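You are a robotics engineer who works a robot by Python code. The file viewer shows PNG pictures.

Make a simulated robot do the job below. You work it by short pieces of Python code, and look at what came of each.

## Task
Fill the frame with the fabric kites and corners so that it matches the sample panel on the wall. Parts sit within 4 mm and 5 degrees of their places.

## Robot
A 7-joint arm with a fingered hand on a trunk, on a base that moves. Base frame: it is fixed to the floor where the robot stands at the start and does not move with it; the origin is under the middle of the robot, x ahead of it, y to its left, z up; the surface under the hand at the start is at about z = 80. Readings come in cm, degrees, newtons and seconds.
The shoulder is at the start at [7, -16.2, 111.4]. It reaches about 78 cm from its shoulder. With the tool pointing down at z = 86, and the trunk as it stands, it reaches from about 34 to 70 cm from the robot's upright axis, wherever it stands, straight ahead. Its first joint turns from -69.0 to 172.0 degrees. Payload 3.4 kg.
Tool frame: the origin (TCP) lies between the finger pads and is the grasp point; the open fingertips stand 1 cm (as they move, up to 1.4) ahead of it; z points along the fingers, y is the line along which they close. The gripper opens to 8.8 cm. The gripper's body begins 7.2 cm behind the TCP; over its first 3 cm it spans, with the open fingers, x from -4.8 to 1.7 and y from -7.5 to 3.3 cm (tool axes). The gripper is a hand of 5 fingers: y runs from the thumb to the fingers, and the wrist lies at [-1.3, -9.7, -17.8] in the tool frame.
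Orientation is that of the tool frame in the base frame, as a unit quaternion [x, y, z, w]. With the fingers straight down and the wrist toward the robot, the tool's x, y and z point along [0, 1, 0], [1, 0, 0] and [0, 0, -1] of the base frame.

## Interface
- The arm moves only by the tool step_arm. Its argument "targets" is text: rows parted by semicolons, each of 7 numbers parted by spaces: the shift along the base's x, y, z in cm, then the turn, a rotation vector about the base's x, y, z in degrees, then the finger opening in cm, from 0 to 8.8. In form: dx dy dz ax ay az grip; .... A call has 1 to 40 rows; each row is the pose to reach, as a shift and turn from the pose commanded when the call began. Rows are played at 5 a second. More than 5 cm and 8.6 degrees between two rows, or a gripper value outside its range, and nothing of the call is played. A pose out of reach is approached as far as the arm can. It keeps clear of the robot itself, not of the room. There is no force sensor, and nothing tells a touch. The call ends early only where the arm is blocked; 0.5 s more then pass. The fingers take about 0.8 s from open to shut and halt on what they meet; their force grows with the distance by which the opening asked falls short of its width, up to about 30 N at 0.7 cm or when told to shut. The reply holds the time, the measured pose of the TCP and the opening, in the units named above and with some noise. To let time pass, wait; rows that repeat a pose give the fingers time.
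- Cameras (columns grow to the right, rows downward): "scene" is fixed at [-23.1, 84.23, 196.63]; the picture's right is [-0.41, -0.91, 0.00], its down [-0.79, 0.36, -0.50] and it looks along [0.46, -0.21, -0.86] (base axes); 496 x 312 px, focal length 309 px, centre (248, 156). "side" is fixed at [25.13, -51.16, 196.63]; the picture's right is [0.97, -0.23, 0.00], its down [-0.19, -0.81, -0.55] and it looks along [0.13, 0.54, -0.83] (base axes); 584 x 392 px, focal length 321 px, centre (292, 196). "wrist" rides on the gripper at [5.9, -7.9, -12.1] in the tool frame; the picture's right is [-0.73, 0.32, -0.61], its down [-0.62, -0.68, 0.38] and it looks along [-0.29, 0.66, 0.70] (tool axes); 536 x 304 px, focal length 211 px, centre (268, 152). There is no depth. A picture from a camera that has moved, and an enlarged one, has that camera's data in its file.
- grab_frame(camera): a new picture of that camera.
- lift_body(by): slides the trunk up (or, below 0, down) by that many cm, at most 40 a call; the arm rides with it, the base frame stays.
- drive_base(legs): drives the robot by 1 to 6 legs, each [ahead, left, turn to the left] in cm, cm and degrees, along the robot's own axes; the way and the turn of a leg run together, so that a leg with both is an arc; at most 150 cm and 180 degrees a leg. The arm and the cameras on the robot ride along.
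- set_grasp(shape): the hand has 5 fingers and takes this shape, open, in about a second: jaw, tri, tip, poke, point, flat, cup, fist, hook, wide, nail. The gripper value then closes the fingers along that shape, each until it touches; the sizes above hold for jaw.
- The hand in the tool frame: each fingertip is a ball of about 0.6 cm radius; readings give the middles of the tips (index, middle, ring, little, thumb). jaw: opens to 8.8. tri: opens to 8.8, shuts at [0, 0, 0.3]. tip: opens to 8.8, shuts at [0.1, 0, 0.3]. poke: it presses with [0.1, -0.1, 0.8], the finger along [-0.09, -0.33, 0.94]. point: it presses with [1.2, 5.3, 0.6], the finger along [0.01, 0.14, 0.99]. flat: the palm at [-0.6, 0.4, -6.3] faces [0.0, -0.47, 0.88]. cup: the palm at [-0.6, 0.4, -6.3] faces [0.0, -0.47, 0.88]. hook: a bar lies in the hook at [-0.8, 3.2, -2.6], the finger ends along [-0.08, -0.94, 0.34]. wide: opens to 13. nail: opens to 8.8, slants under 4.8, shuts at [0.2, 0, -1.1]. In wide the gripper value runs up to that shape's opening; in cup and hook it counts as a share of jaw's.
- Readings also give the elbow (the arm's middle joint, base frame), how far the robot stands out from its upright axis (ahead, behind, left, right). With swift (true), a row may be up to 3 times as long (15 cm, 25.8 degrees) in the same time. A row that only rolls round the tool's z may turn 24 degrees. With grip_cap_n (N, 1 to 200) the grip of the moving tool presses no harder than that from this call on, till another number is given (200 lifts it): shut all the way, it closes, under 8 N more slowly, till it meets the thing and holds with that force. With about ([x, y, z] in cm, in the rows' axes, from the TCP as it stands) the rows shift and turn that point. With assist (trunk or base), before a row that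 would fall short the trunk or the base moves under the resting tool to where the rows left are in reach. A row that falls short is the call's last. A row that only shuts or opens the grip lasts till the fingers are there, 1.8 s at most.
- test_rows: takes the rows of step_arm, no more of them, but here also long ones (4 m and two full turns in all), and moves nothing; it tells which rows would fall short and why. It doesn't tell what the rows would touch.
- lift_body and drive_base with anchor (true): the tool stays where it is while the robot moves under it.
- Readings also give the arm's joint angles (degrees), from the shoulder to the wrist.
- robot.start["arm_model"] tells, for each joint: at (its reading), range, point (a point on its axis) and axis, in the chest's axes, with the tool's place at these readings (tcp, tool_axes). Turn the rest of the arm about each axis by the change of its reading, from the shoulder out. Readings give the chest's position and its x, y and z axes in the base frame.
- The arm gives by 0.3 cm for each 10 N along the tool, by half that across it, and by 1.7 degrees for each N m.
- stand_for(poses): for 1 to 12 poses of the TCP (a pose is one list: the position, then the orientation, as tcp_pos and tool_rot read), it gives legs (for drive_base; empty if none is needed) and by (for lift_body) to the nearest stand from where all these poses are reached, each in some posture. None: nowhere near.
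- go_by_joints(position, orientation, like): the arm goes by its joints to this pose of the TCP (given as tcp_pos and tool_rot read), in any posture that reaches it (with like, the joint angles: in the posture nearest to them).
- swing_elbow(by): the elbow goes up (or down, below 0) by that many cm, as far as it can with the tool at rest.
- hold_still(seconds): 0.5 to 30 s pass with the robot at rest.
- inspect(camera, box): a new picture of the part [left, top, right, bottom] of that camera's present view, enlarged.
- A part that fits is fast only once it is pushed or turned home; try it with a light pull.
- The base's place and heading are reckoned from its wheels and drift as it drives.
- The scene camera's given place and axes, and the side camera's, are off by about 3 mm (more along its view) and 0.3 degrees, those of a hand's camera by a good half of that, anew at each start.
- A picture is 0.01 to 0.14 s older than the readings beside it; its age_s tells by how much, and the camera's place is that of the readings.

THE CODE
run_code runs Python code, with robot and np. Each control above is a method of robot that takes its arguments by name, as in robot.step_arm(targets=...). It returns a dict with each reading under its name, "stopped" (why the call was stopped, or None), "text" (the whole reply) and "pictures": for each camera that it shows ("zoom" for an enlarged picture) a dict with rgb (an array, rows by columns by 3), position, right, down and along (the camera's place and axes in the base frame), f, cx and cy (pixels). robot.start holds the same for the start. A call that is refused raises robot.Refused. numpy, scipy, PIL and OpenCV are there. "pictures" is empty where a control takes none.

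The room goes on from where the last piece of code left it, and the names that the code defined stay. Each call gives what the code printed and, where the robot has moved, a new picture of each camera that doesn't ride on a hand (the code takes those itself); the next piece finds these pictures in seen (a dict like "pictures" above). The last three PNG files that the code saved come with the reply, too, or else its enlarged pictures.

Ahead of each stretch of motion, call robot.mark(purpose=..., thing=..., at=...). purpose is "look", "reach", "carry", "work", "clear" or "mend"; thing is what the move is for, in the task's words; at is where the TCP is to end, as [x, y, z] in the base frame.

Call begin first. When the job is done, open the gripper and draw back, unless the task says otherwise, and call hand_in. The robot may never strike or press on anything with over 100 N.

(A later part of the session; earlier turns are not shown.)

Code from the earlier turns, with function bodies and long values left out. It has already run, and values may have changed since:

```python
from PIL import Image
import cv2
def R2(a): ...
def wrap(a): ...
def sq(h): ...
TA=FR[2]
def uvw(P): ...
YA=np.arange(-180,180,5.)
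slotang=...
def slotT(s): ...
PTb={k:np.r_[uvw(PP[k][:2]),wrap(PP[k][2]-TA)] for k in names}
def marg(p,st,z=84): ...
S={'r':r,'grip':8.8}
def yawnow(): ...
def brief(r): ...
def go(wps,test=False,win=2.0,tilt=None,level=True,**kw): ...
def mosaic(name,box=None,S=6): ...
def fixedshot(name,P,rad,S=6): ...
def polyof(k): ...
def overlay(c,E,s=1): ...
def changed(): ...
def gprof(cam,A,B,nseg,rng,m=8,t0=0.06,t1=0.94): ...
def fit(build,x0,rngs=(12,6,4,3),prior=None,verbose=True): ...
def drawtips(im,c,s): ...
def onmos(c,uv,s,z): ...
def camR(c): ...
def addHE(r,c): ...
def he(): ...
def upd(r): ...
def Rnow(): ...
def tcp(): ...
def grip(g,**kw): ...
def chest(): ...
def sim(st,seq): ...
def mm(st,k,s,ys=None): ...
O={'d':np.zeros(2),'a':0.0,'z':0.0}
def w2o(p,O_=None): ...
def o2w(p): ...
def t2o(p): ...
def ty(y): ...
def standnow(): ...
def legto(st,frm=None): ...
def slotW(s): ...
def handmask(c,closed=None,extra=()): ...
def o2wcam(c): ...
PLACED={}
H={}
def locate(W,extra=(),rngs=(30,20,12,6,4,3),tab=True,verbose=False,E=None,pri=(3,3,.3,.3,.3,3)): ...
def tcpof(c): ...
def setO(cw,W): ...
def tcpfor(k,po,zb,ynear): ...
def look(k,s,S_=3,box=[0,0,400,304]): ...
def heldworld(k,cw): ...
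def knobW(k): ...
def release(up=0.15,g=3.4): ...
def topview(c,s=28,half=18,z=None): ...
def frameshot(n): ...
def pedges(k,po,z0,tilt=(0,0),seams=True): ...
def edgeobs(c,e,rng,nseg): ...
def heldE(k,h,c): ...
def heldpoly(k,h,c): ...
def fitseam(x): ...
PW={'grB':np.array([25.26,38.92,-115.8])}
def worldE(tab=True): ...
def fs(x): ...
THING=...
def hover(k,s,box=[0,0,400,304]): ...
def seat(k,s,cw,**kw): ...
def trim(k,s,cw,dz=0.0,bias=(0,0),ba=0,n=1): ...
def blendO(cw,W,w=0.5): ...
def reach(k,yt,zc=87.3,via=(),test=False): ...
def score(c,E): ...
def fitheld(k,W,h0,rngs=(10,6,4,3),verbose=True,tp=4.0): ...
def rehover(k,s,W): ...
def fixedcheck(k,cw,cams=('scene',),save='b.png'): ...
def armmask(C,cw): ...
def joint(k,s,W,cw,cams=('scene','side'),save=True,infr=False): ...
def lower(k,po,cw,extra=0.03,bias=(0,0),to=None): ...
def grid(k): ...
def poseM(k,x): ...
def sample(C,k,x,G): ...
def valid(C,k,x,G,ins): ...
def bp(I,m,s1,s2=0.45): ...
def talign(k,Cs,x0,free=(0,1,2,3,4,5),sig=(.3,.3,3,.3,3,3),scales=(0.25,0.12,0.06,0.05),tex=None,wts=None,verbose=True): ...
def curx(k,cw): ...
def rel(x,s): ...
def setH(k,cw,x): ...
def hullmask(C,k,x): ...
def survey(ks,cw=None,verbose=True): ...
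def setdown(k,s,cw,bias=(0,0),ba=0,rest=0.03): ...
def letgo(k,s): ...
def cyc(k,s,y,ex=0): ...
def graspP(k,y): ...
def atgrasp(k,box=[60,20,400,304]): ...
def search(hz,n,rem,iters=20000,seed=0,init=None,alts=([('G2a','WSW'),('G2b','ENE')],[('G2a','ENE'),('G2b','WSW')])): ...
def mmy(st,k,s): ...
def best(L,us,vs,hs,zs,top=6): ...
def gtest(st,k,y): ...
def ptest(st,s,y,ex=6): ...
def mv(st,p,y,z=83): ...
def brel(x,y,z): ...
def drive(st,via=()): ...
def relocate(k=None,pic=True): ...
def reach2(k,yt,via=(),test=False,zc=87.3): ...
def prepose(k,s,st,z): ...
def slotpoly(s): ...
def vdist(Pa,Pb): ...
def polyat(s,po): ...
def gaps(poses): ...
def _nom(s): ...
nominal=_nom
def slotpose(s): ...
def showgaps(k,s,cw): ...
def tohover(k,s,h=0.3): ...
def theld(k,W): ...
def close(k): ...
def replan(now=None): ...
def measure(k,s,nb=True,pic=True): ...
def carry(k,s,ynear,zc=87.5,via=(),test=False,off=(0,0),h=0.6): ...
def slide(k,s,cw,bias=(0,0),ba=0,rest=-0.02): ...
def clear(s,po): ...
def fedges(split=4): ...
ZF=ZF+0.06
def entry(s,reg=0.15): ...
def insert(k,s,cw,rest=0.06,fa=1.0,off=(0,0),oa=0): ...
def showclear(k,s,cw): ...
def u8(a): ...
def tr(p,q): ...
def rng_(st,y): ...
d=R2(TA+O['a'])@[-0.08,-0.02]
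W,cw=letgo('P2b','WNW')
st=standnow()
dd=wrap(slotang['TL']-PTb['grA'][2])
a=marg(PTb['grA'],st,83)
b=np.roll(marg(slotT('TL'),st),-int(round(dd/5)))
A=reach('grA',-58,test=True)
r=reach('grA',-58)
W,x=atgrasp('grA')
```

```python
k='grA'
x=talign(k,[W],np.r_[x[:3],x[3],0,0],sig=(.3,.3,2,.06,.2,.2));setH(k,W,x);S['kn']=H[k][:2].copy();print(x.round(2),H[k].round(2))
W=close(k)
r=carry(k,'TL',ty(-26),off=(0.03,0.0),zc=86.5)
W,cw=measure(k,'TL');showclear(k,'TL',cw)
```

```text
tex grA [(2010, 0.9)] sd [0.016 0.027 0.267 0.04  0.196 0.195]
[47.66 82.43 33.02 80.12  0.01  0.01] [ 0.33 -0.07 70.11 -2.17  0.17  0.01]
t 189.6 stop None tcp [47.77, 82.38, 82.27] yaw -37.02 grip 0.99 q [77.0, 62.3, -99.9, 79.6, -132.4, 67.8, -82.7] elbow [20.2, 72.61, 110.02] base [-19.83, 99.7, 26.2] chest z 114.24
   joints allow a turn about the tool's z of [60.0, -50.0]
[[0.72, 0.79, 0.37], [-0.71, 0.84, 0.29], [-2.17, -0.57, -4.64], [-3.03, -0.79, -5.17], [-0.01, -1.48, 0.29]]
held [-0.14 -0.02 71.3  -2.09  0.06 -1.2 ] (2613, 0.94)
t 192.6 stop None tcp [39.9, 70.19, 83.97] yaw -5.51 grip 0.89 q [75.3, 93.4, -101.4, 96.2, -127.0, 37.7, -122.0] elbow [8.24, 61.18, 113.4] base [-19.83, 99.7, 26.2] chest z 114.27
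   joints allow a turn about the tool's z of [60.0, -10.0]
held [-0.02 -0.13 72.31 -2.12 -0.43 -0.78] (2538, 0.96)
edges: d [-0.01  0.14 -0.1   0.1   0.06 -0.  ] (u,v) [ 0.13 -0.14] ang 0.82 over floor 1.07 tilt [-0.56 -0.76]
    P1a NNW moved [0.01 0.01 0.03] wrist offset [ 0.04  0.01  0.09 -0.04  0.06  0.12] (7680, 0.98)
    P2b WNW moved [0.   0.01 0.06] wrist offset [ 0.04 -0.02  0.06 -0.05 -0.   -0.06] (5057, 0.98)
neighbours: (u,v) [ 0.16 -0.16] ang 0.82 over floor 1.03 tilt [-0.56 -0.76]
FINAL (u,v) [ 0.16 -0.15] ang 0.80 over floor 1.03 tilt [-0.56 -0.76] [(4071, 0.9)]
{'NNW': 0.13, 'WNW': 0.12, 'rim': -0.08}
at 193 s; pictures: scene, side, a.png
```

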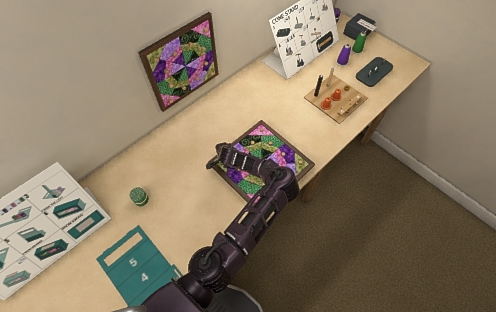

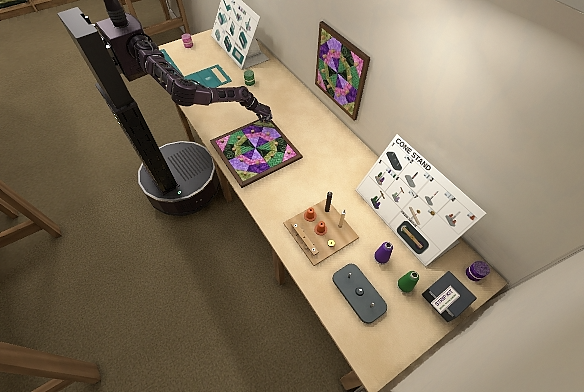

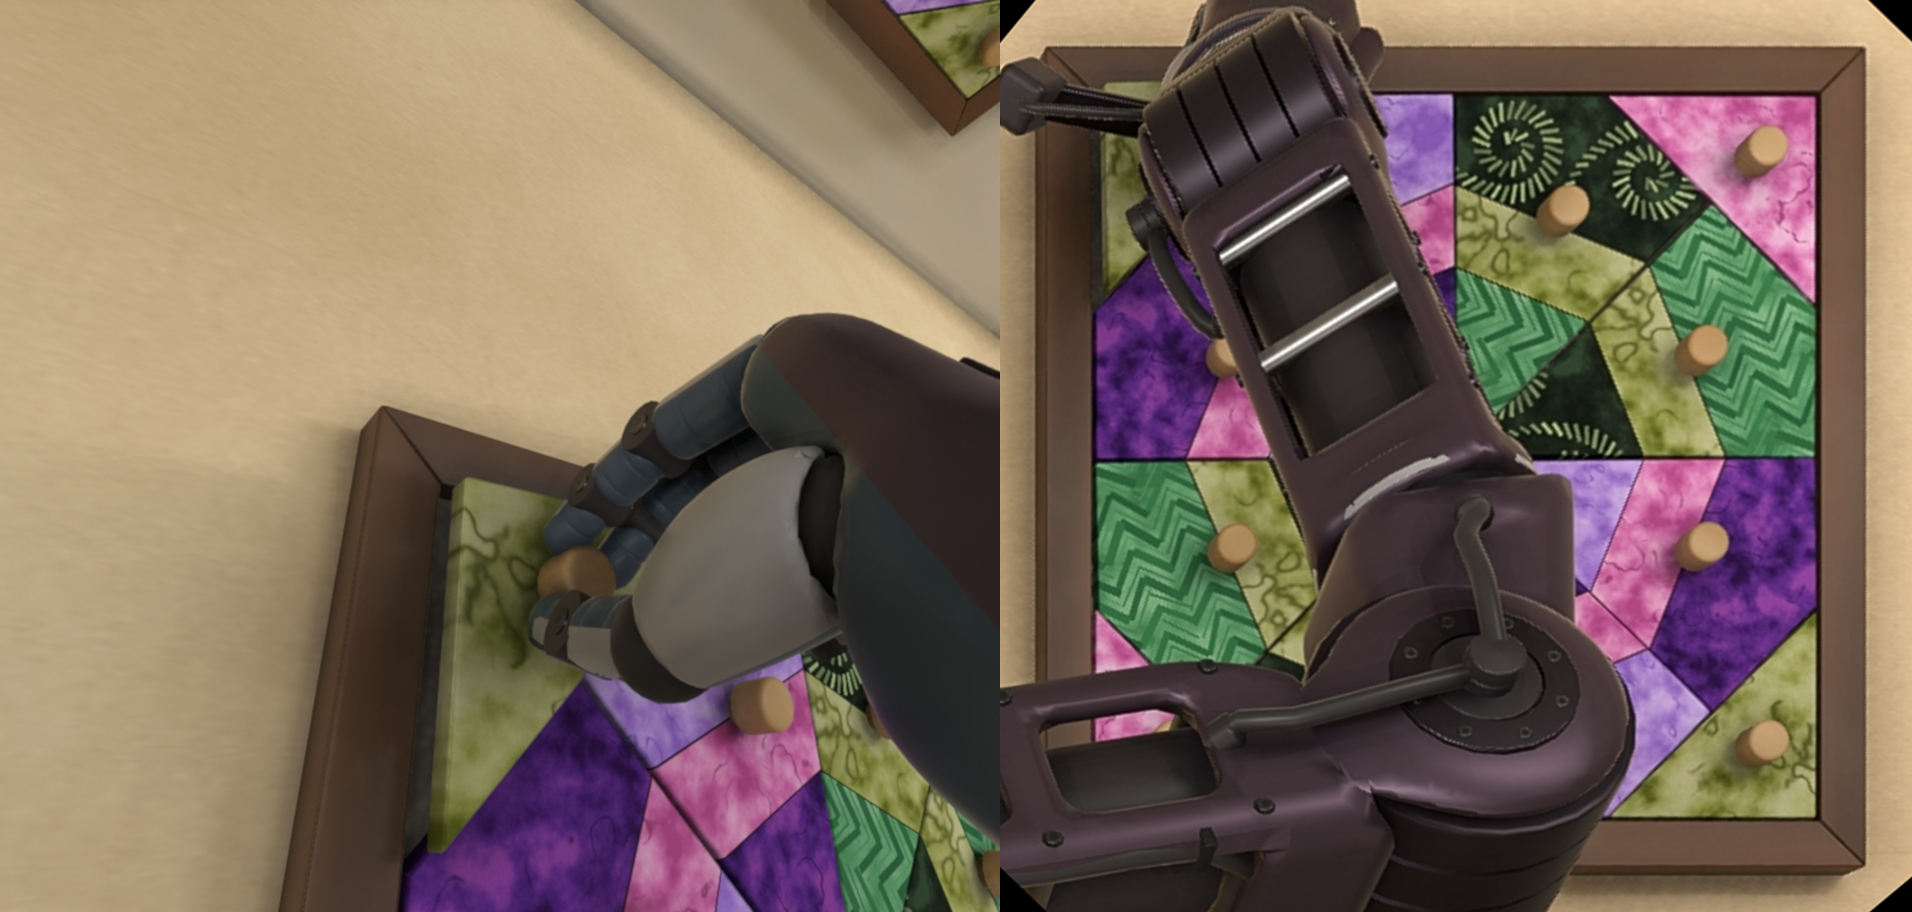

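```python
insert(k,'TL',cw,rest=0.55,off=(0.01,0.02),oa=-0.2)
W,cw=measure(k,'TL');showclear(k,'TL',cw)
```

```text
corr [-0.2   0.11] -1.0 -0.48
t 193.9 stop None tcp [39.68, 70.4, 83.69] yaw -6.16 grip 0.84 q [74.8, 93.2, -101.9, 96.7, -128.8, 37.7, -119.3] elbow [8.47, 61.38, 113.47] base [-19.83, 99.7, 26.2] chest z 114.27
   joints allow a turn about the tool's z of [60.0, -10.0]
held [-0.01 -0.1  72.38 -2.14  0.18 -0.44] (2538, 0.97)
edges: d [-0.15  0.    0.04  0.05  0.07  0.04] (u,v) [-0.04  0.1 ] ang 0.16 over floor 0.60 tilt [ 0.12 -0.45]
    P1a NNW moved [-0. -0.  0.] wrist offset [ 0.03  0.02  0.07 -0.02  0.1   0.12] (7520, 0.99)
    P2b WNW moved [-0.  0.  0.] wrist offset [ 0.02 -0.    0.05 -0.01  0.04 -0.  ] (5621, 0.98)
neighbours: (u,v) [-0.01  0.09] ang 0.16 over floor 0.58 tilt [ 0.12 -0.45]
FINAL (u,v) [-0.02  0.09] ang 0.14 over floor 0.57 tilt [ 0.12 -0.45] [(4165, 0.87)]
{'NNW': 0.17, 'WNW': 0.23, 'rim': 0.06}
at 194 s; pictures: scene, side, a.png
```

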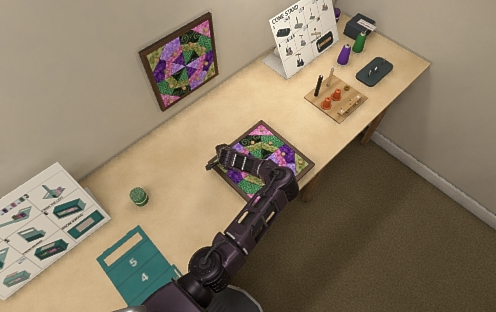

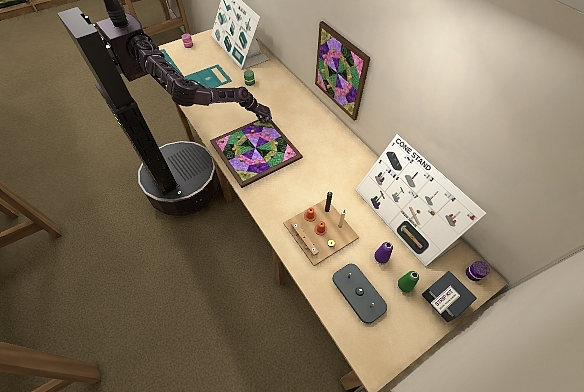

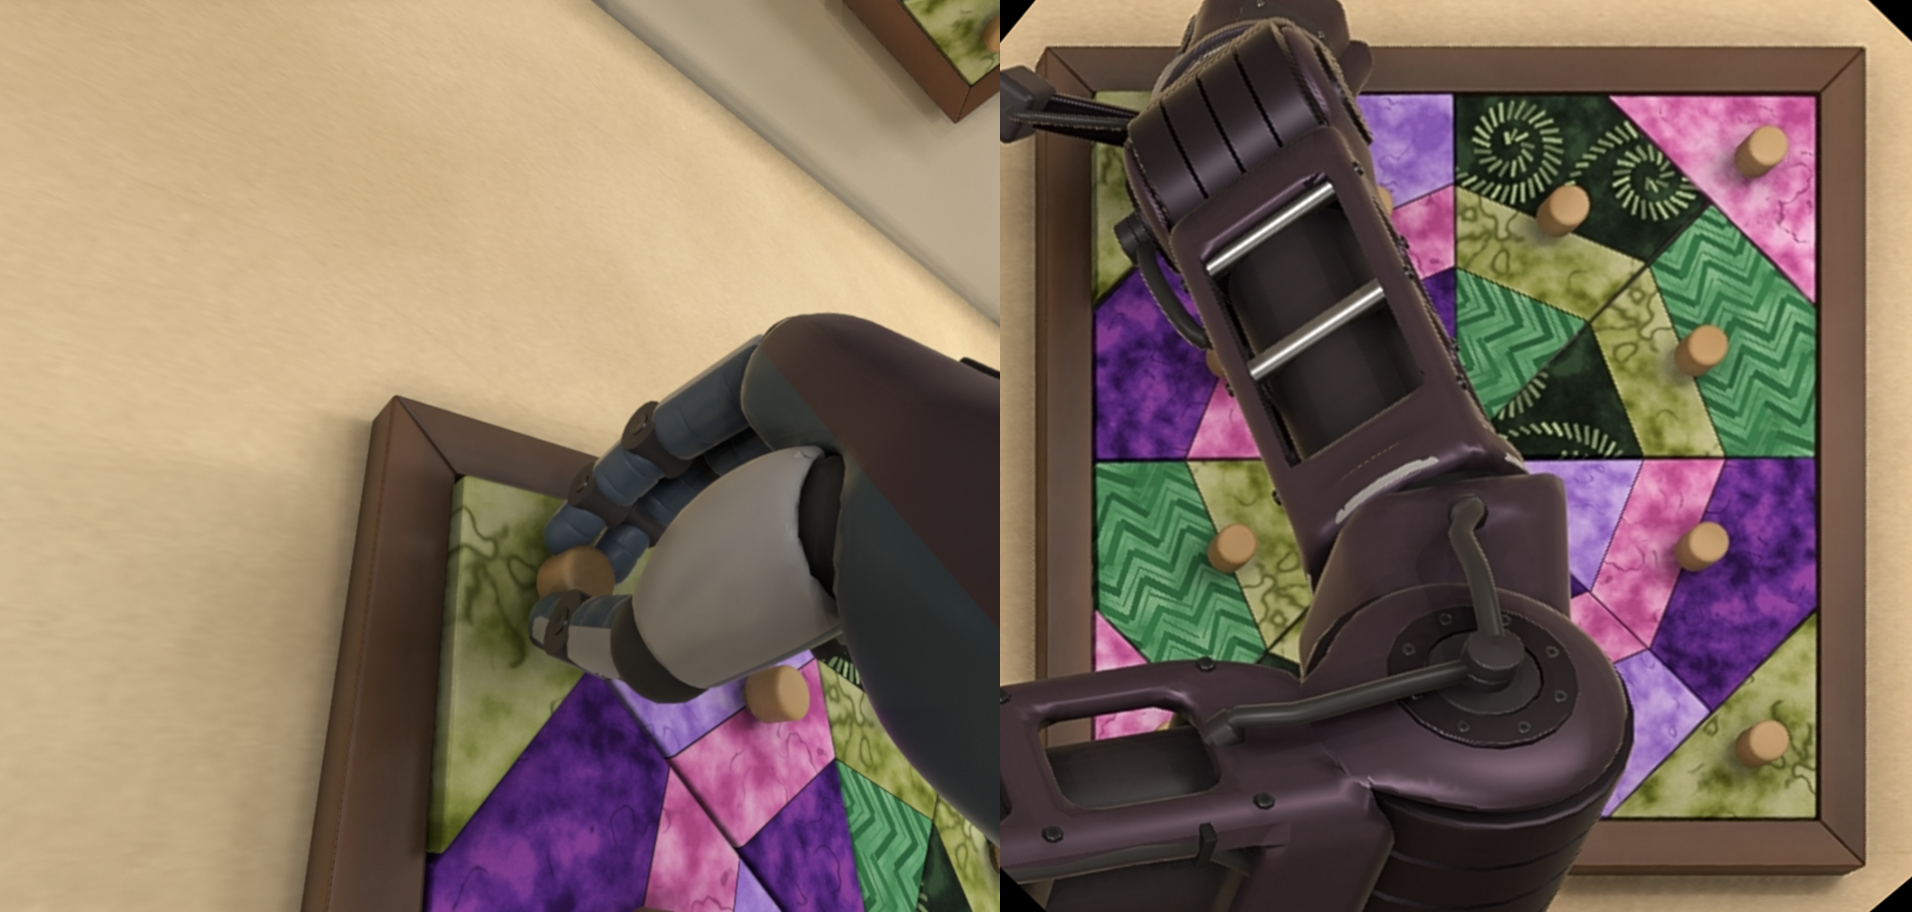

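```python
slide(k,'TL',cw,bias=(0,0.03),ba=-0.1,rest=-0.03)
W,cw=measure(k,'TL');showclear(k,'TL',cw)
```

```text
t 194.7 stop None tcp [39.74, 70.36, 82.9] yaw -6.65 grip 0.85 q [74.1, 92.6, -102.5, 96.0, -130.0, 36.9, -117.4] elbow [8.51, 61.51, 113.18] base [-19.83, 99.7, 26.2] chest z 114.28
   joints allow a turn about the tool's z of [60.0, -10.0]
asked [ 0.04 -0.05] -0.24 -0.6
held [-0.   -0.1  73.06 -2.13  0.66 -0.37] (2534, 0.96)
edges: d [ 0.03  0.12 -0.11  0.01  0.04  0.09] (u,v) [0.03 0.04] ang 0.41 over floor -0.02 tilt [ 0.56 -0.4 ]
    P1a NNW moved [ 0. -0.  0.] wrist offset [ 0.01  0.01  0.05 -0.04  0.17 -0.04] (7445, 0.99)
    P2b WNW moved [-0. -0. -0.] wrist offset [ 0.02 -0.02  0.   -0.05  0.15 -0.05] (5411, 0.99)
neighbours: (u,v) [0.04 0.03] ang 0.41 over floor -0.07 tilt [ 0.56 -0.4 ]
FINAL (u,v) [0.04 0.05] ang 0.39 over floor -0.05 tilt [ 0.56 -0.4 ] [(4201, 0.9)]
{'NNW': 0.19, 'WNW': 0.22, 'rim': 0.07}
at 195 s; pictures: scene, side, a.png
```

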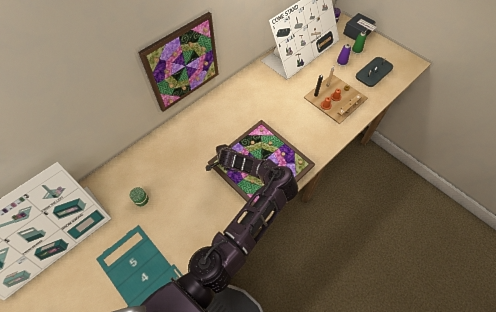

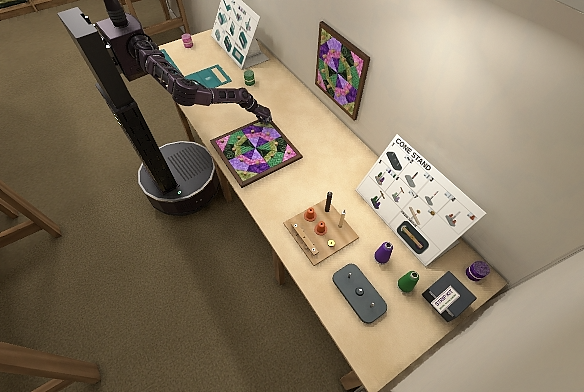

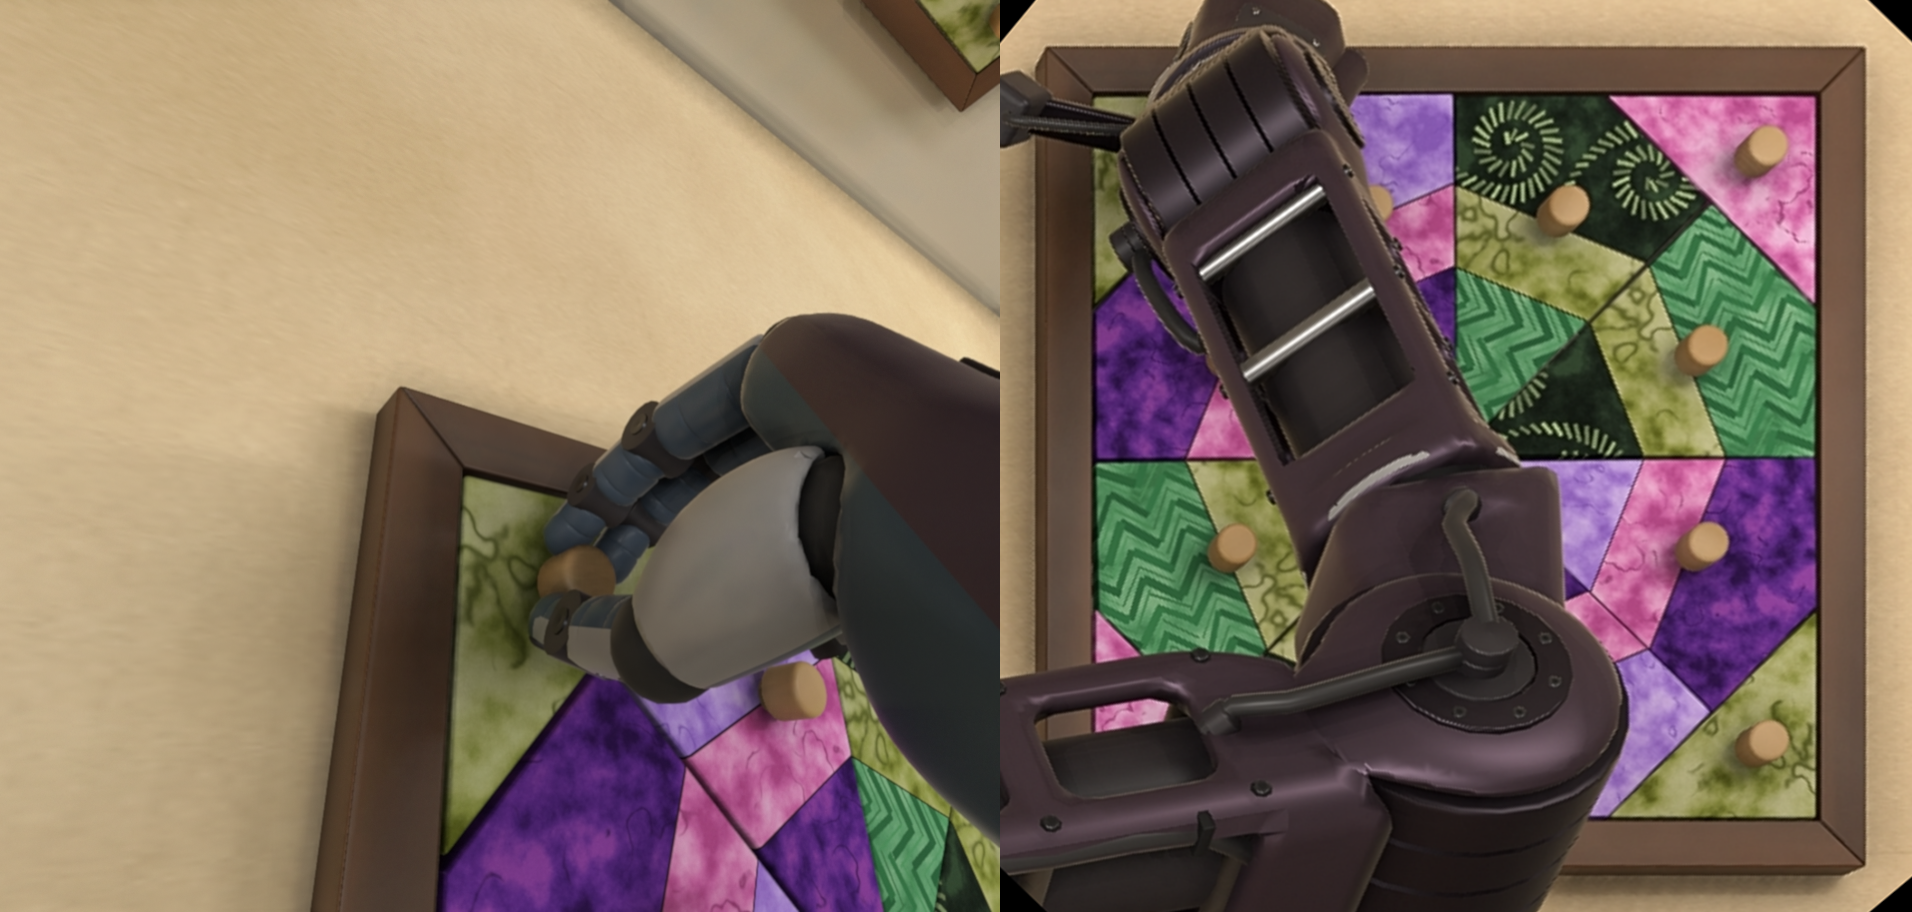

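```python
W,cw=letgo(k,'TL')
p=tcp();y0=yawnow();P=brel(46,-14,98.0)
robot.mark(purpose='clear',thing=THING['gr'],at=P.round(1).tolist())
r=go([(p+[0,0,2.8],y0,3.4,1.5),(np.r_[p[:2]*.85+P[:2]*.15,91],y0+3,5.5,3.5),(P,chest()[1]-8,8.0,4)],win=1.6)
Fs=survey(list(PW),None,verbose=False)
for j in PW:
    x=talign(j,Fs,np.r_[PW[j],ZF-0.02,0,0],sig=(.3,.3,3,.3,2,2),verbose=False);n=nominal(PLACED[j])
    print(j,PLACED[j],'err mm %.1f'%(10*np.linalg.norm(x[:2]-n[:2])),'ang %.1f'%wrap(x[2]-n[2]),'over floor mm %.1f'%(10*(x[3]-ZF)),'tilt',x[4:6].round(1),talign.info)
Image.fromarray(np.hstack([cv2.resize(topview(F),(900,900)) for F in Fs])).save('a.png')
```

```text
t 195.9 stop None tcp [39.84, 70.41, 82.97] yaw -6.65 grip 3.46 q [74.0, 92.5, -102.6, 95.9, -130.0, 36.8, -117.3] elbow [8.65, 61.13, 113.32] base [-19.83, 99.7, 26.2] chest z 114.27
   joints allow a turn about the tool's z of [60.0, -10.0]
held [-0.01 -0.13 72.19 -2.1   0.99  0.9 ] (2141, 0.89)
edges: d [-0.14  0.13  0.01 -0.06  0.05  0.3 ] (u,v) [-0.04  0.  ] ang -0.42 over floor -0.08 tilt [1.03 0.86]
    P1a NNW moved [-0.  0.  0.] wrist offset [ 0.01  0.01  0.01 -0.05  0.2  -0.  ] (6868, 0.99)
    P2b WNW moved [ 0.   -0.   -0.01] wrist offset [ 0.01 -0.01 -0.04 -0.05  0.18 -0.07] (4774, 0.99)
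neighbours: (u,v) [-0.03 -0.  ] ang -0.42 over floor -0.13 tilt [1.03 0.86]
FINAL (u,v) [-0.02  0.01] ang -0.41 over floor -0.12 tilt [1.03 0.86] [(3553, 0.66)]
t 199.8 stop None tcp [27.87, 107.63, 98.0] yaw 18.55 grip 7.95 q [110.3, 50.2, -112.0, 130.9, -122.3, 77.1, -85.9] elbow [21.99, 78.27, 121.31] base [-19.83, 99.7, 26.2] chest z 114.89
   joints allow a turn about the tool's z of [90.0, -50.0]
grB BR err mm 0.5 ang -0.2 over floor mm -0.2 tilt [0.1 0. ] [(5853, 0.98), (6204, 0.97)]
P1a NNW err mm 0.3 ang 0.6 over floor mm -0.1 tilt [0. 0.] [(18439, 0.98), (17988, 0.99)]
G1a NNE err mm 0.4 ang 0.2 over floor mm -0.2 tilt [ 0. -0.] [(18095, 0.99), (18119, 0.97)]
P2a ESE err mm 0.8 ang 0.6 over floor mm -0.1 tilt [0.1 0. ] [(18090, 0.99), (18204, 0.98)]
G2a ENE err mm 0.4 ang -0.4 over floor mm -0.2 tilt [0. 0.] [(17653, 1.0), (17813, 0.97)]
pkA BL err mm 0.3 ang -0.3 over floor mm -0.1 tilt [-0.  0.] [(5818, 0.98), (5201, 0.98)]
P1b SSE err mm 0.7 ang 0.5 over floor mm -0.1 tilt [0. 0.] [(18383, 0.99), (17807, 0.98)]
G1b SSW err mm 1.7 ang 0.5 over floor mm -0.2 tilt [-0.  0.] [(18215, 0.99), (18095, 0.96)]
G2b WSW err mm 1.5 ang 0.8 over floor mm -0.1 tilt [0.  0.1] [(18251, 1.0), (18251, 0.97)]
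pkB TR err mm 0.6 ang -0.1 over floor mm -0.2 tilt [ 0. -0.] [(5692, 0.96), (5338, 0.97)]
P2b WNW err mm 1.3 ang 0.2 over floor mm -0.1 tilt [0. 0.] [(18087, 0.99), (17776, 0.96)]
grA TL err mm 0.9 ang 0.4 over floor mm 0.1 tilt [-0.2  0.2] [(5422, 0.31), (5394, 0.99)]
at 200 s; pictures: scene, side, a.png
```

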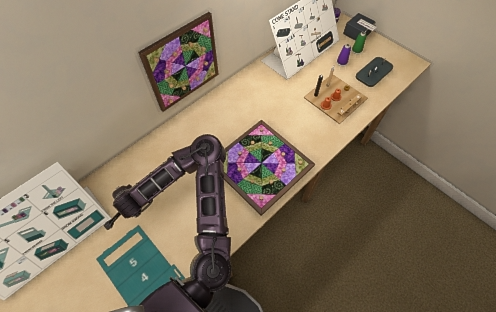

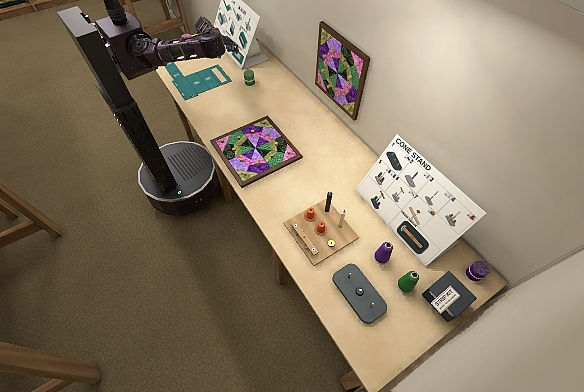

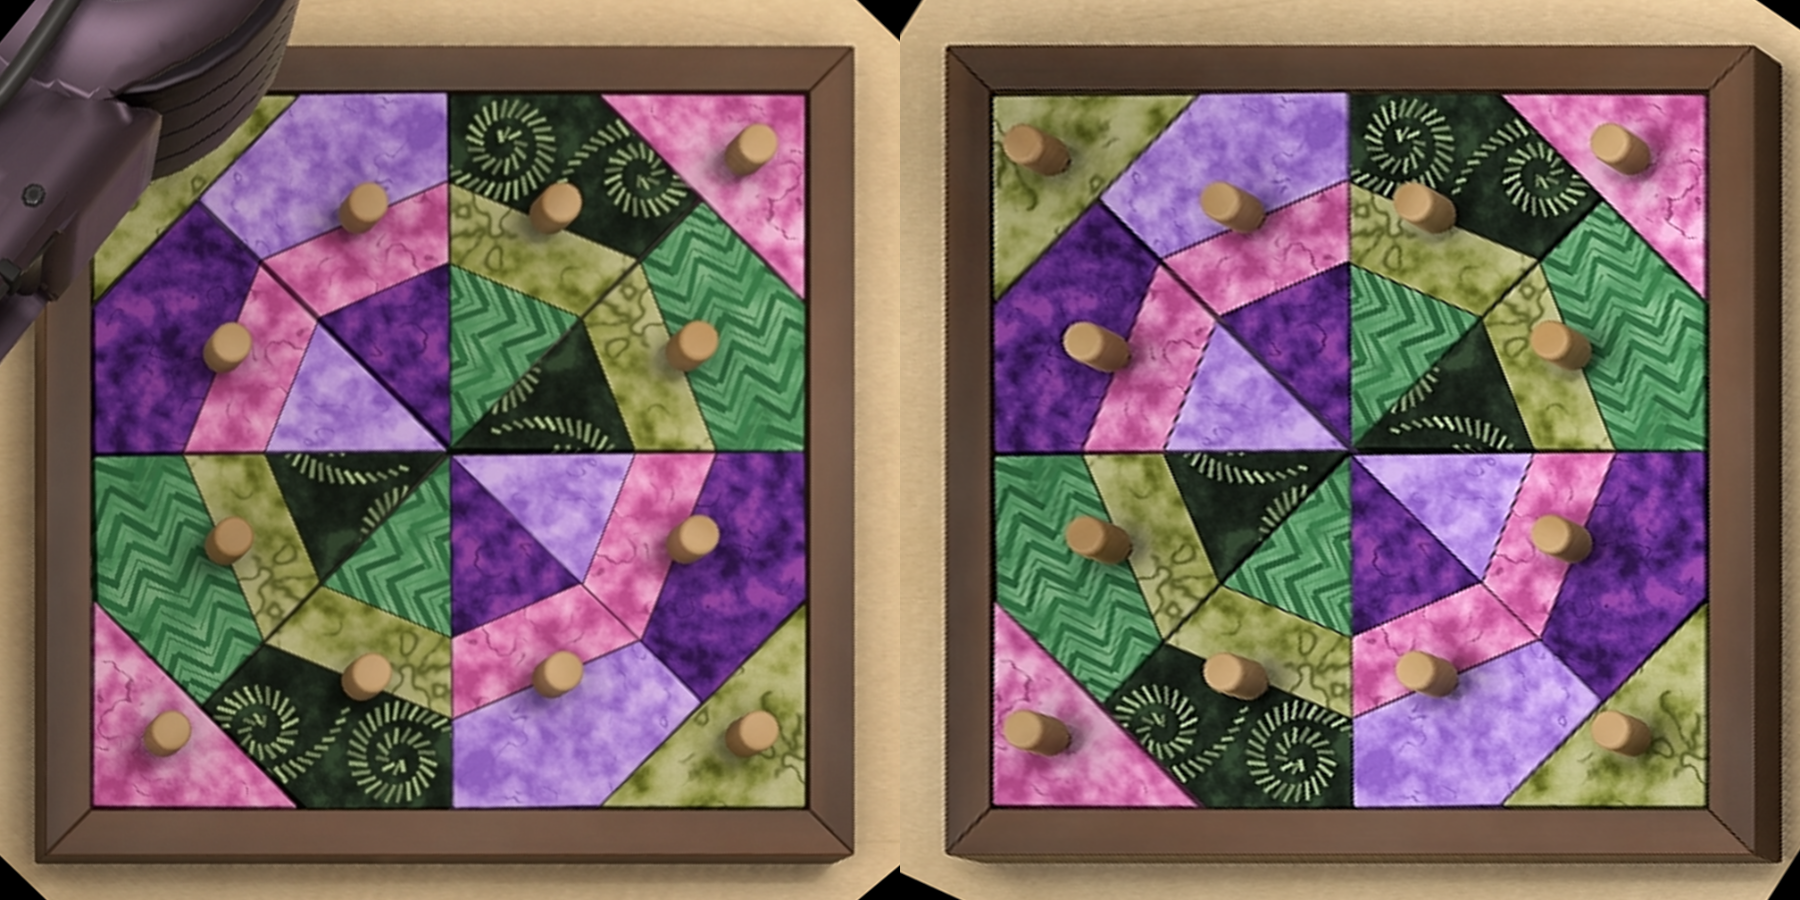

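```python
Sm=mosaic('scene',[130,5,230,120],6)
src=np.float32([[139-130,50-5],[211-130,11-5],[218-130,73-5],[164-130,111-5]])*6
M=cv2.getPerspectiveTransform(src,np.float32([[40,40],[860,40],[860,860],[40,860]]))
Image.fromarray(np.hstack([cv2.warpPerspective(np.asarray(Sm['rgb']),M,(900,900),flags=cv2.INTER_CUBIC),cv2.resize(topview(Fs[1]),(900,900))])).save('a.png')
changed()
```

```text
at 200 s; pictures: a.png, d.png
```

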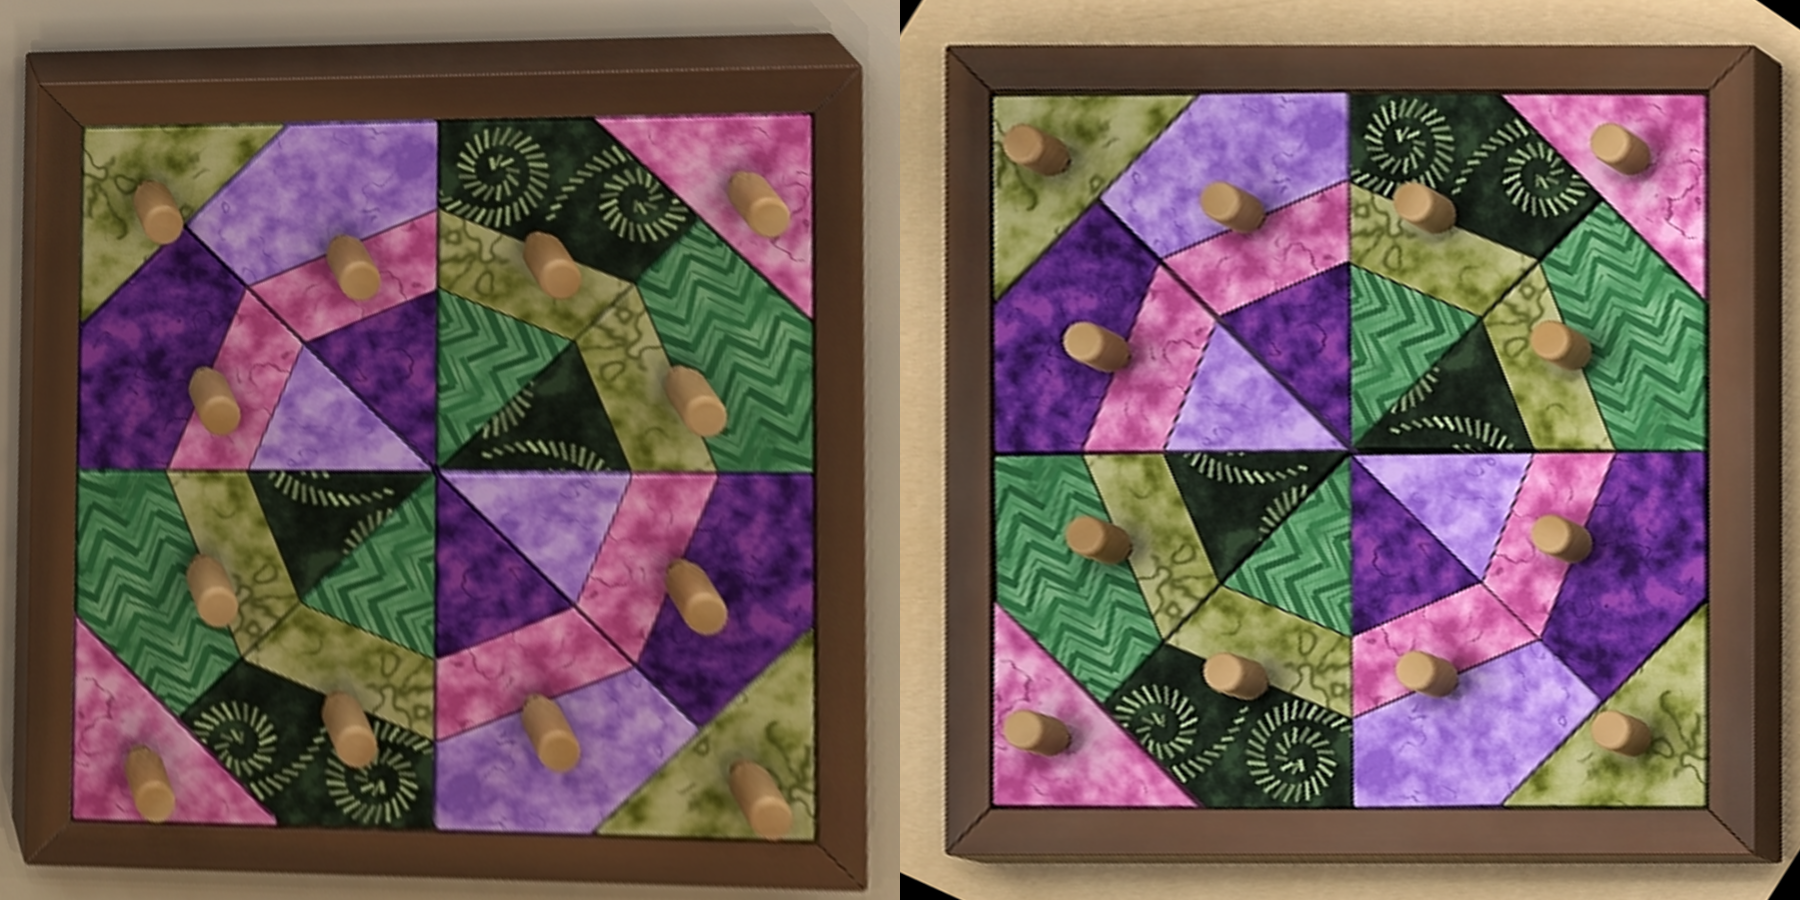

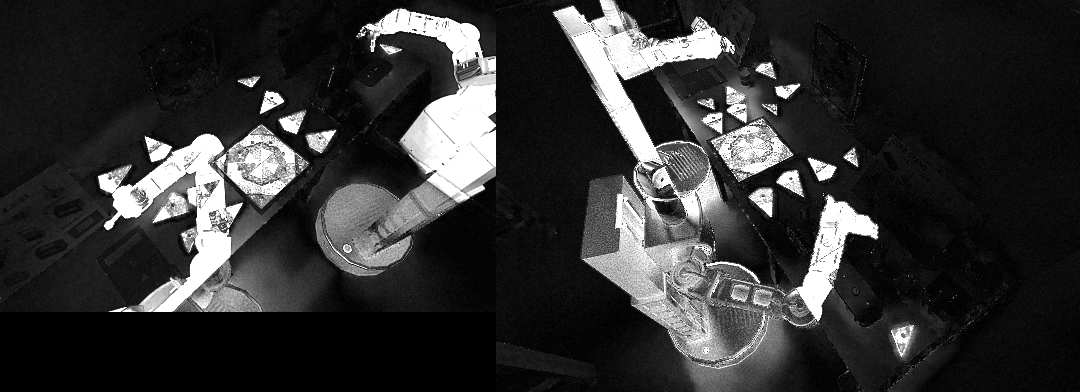

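Request:
hand_in()

```text
Handed in.
```

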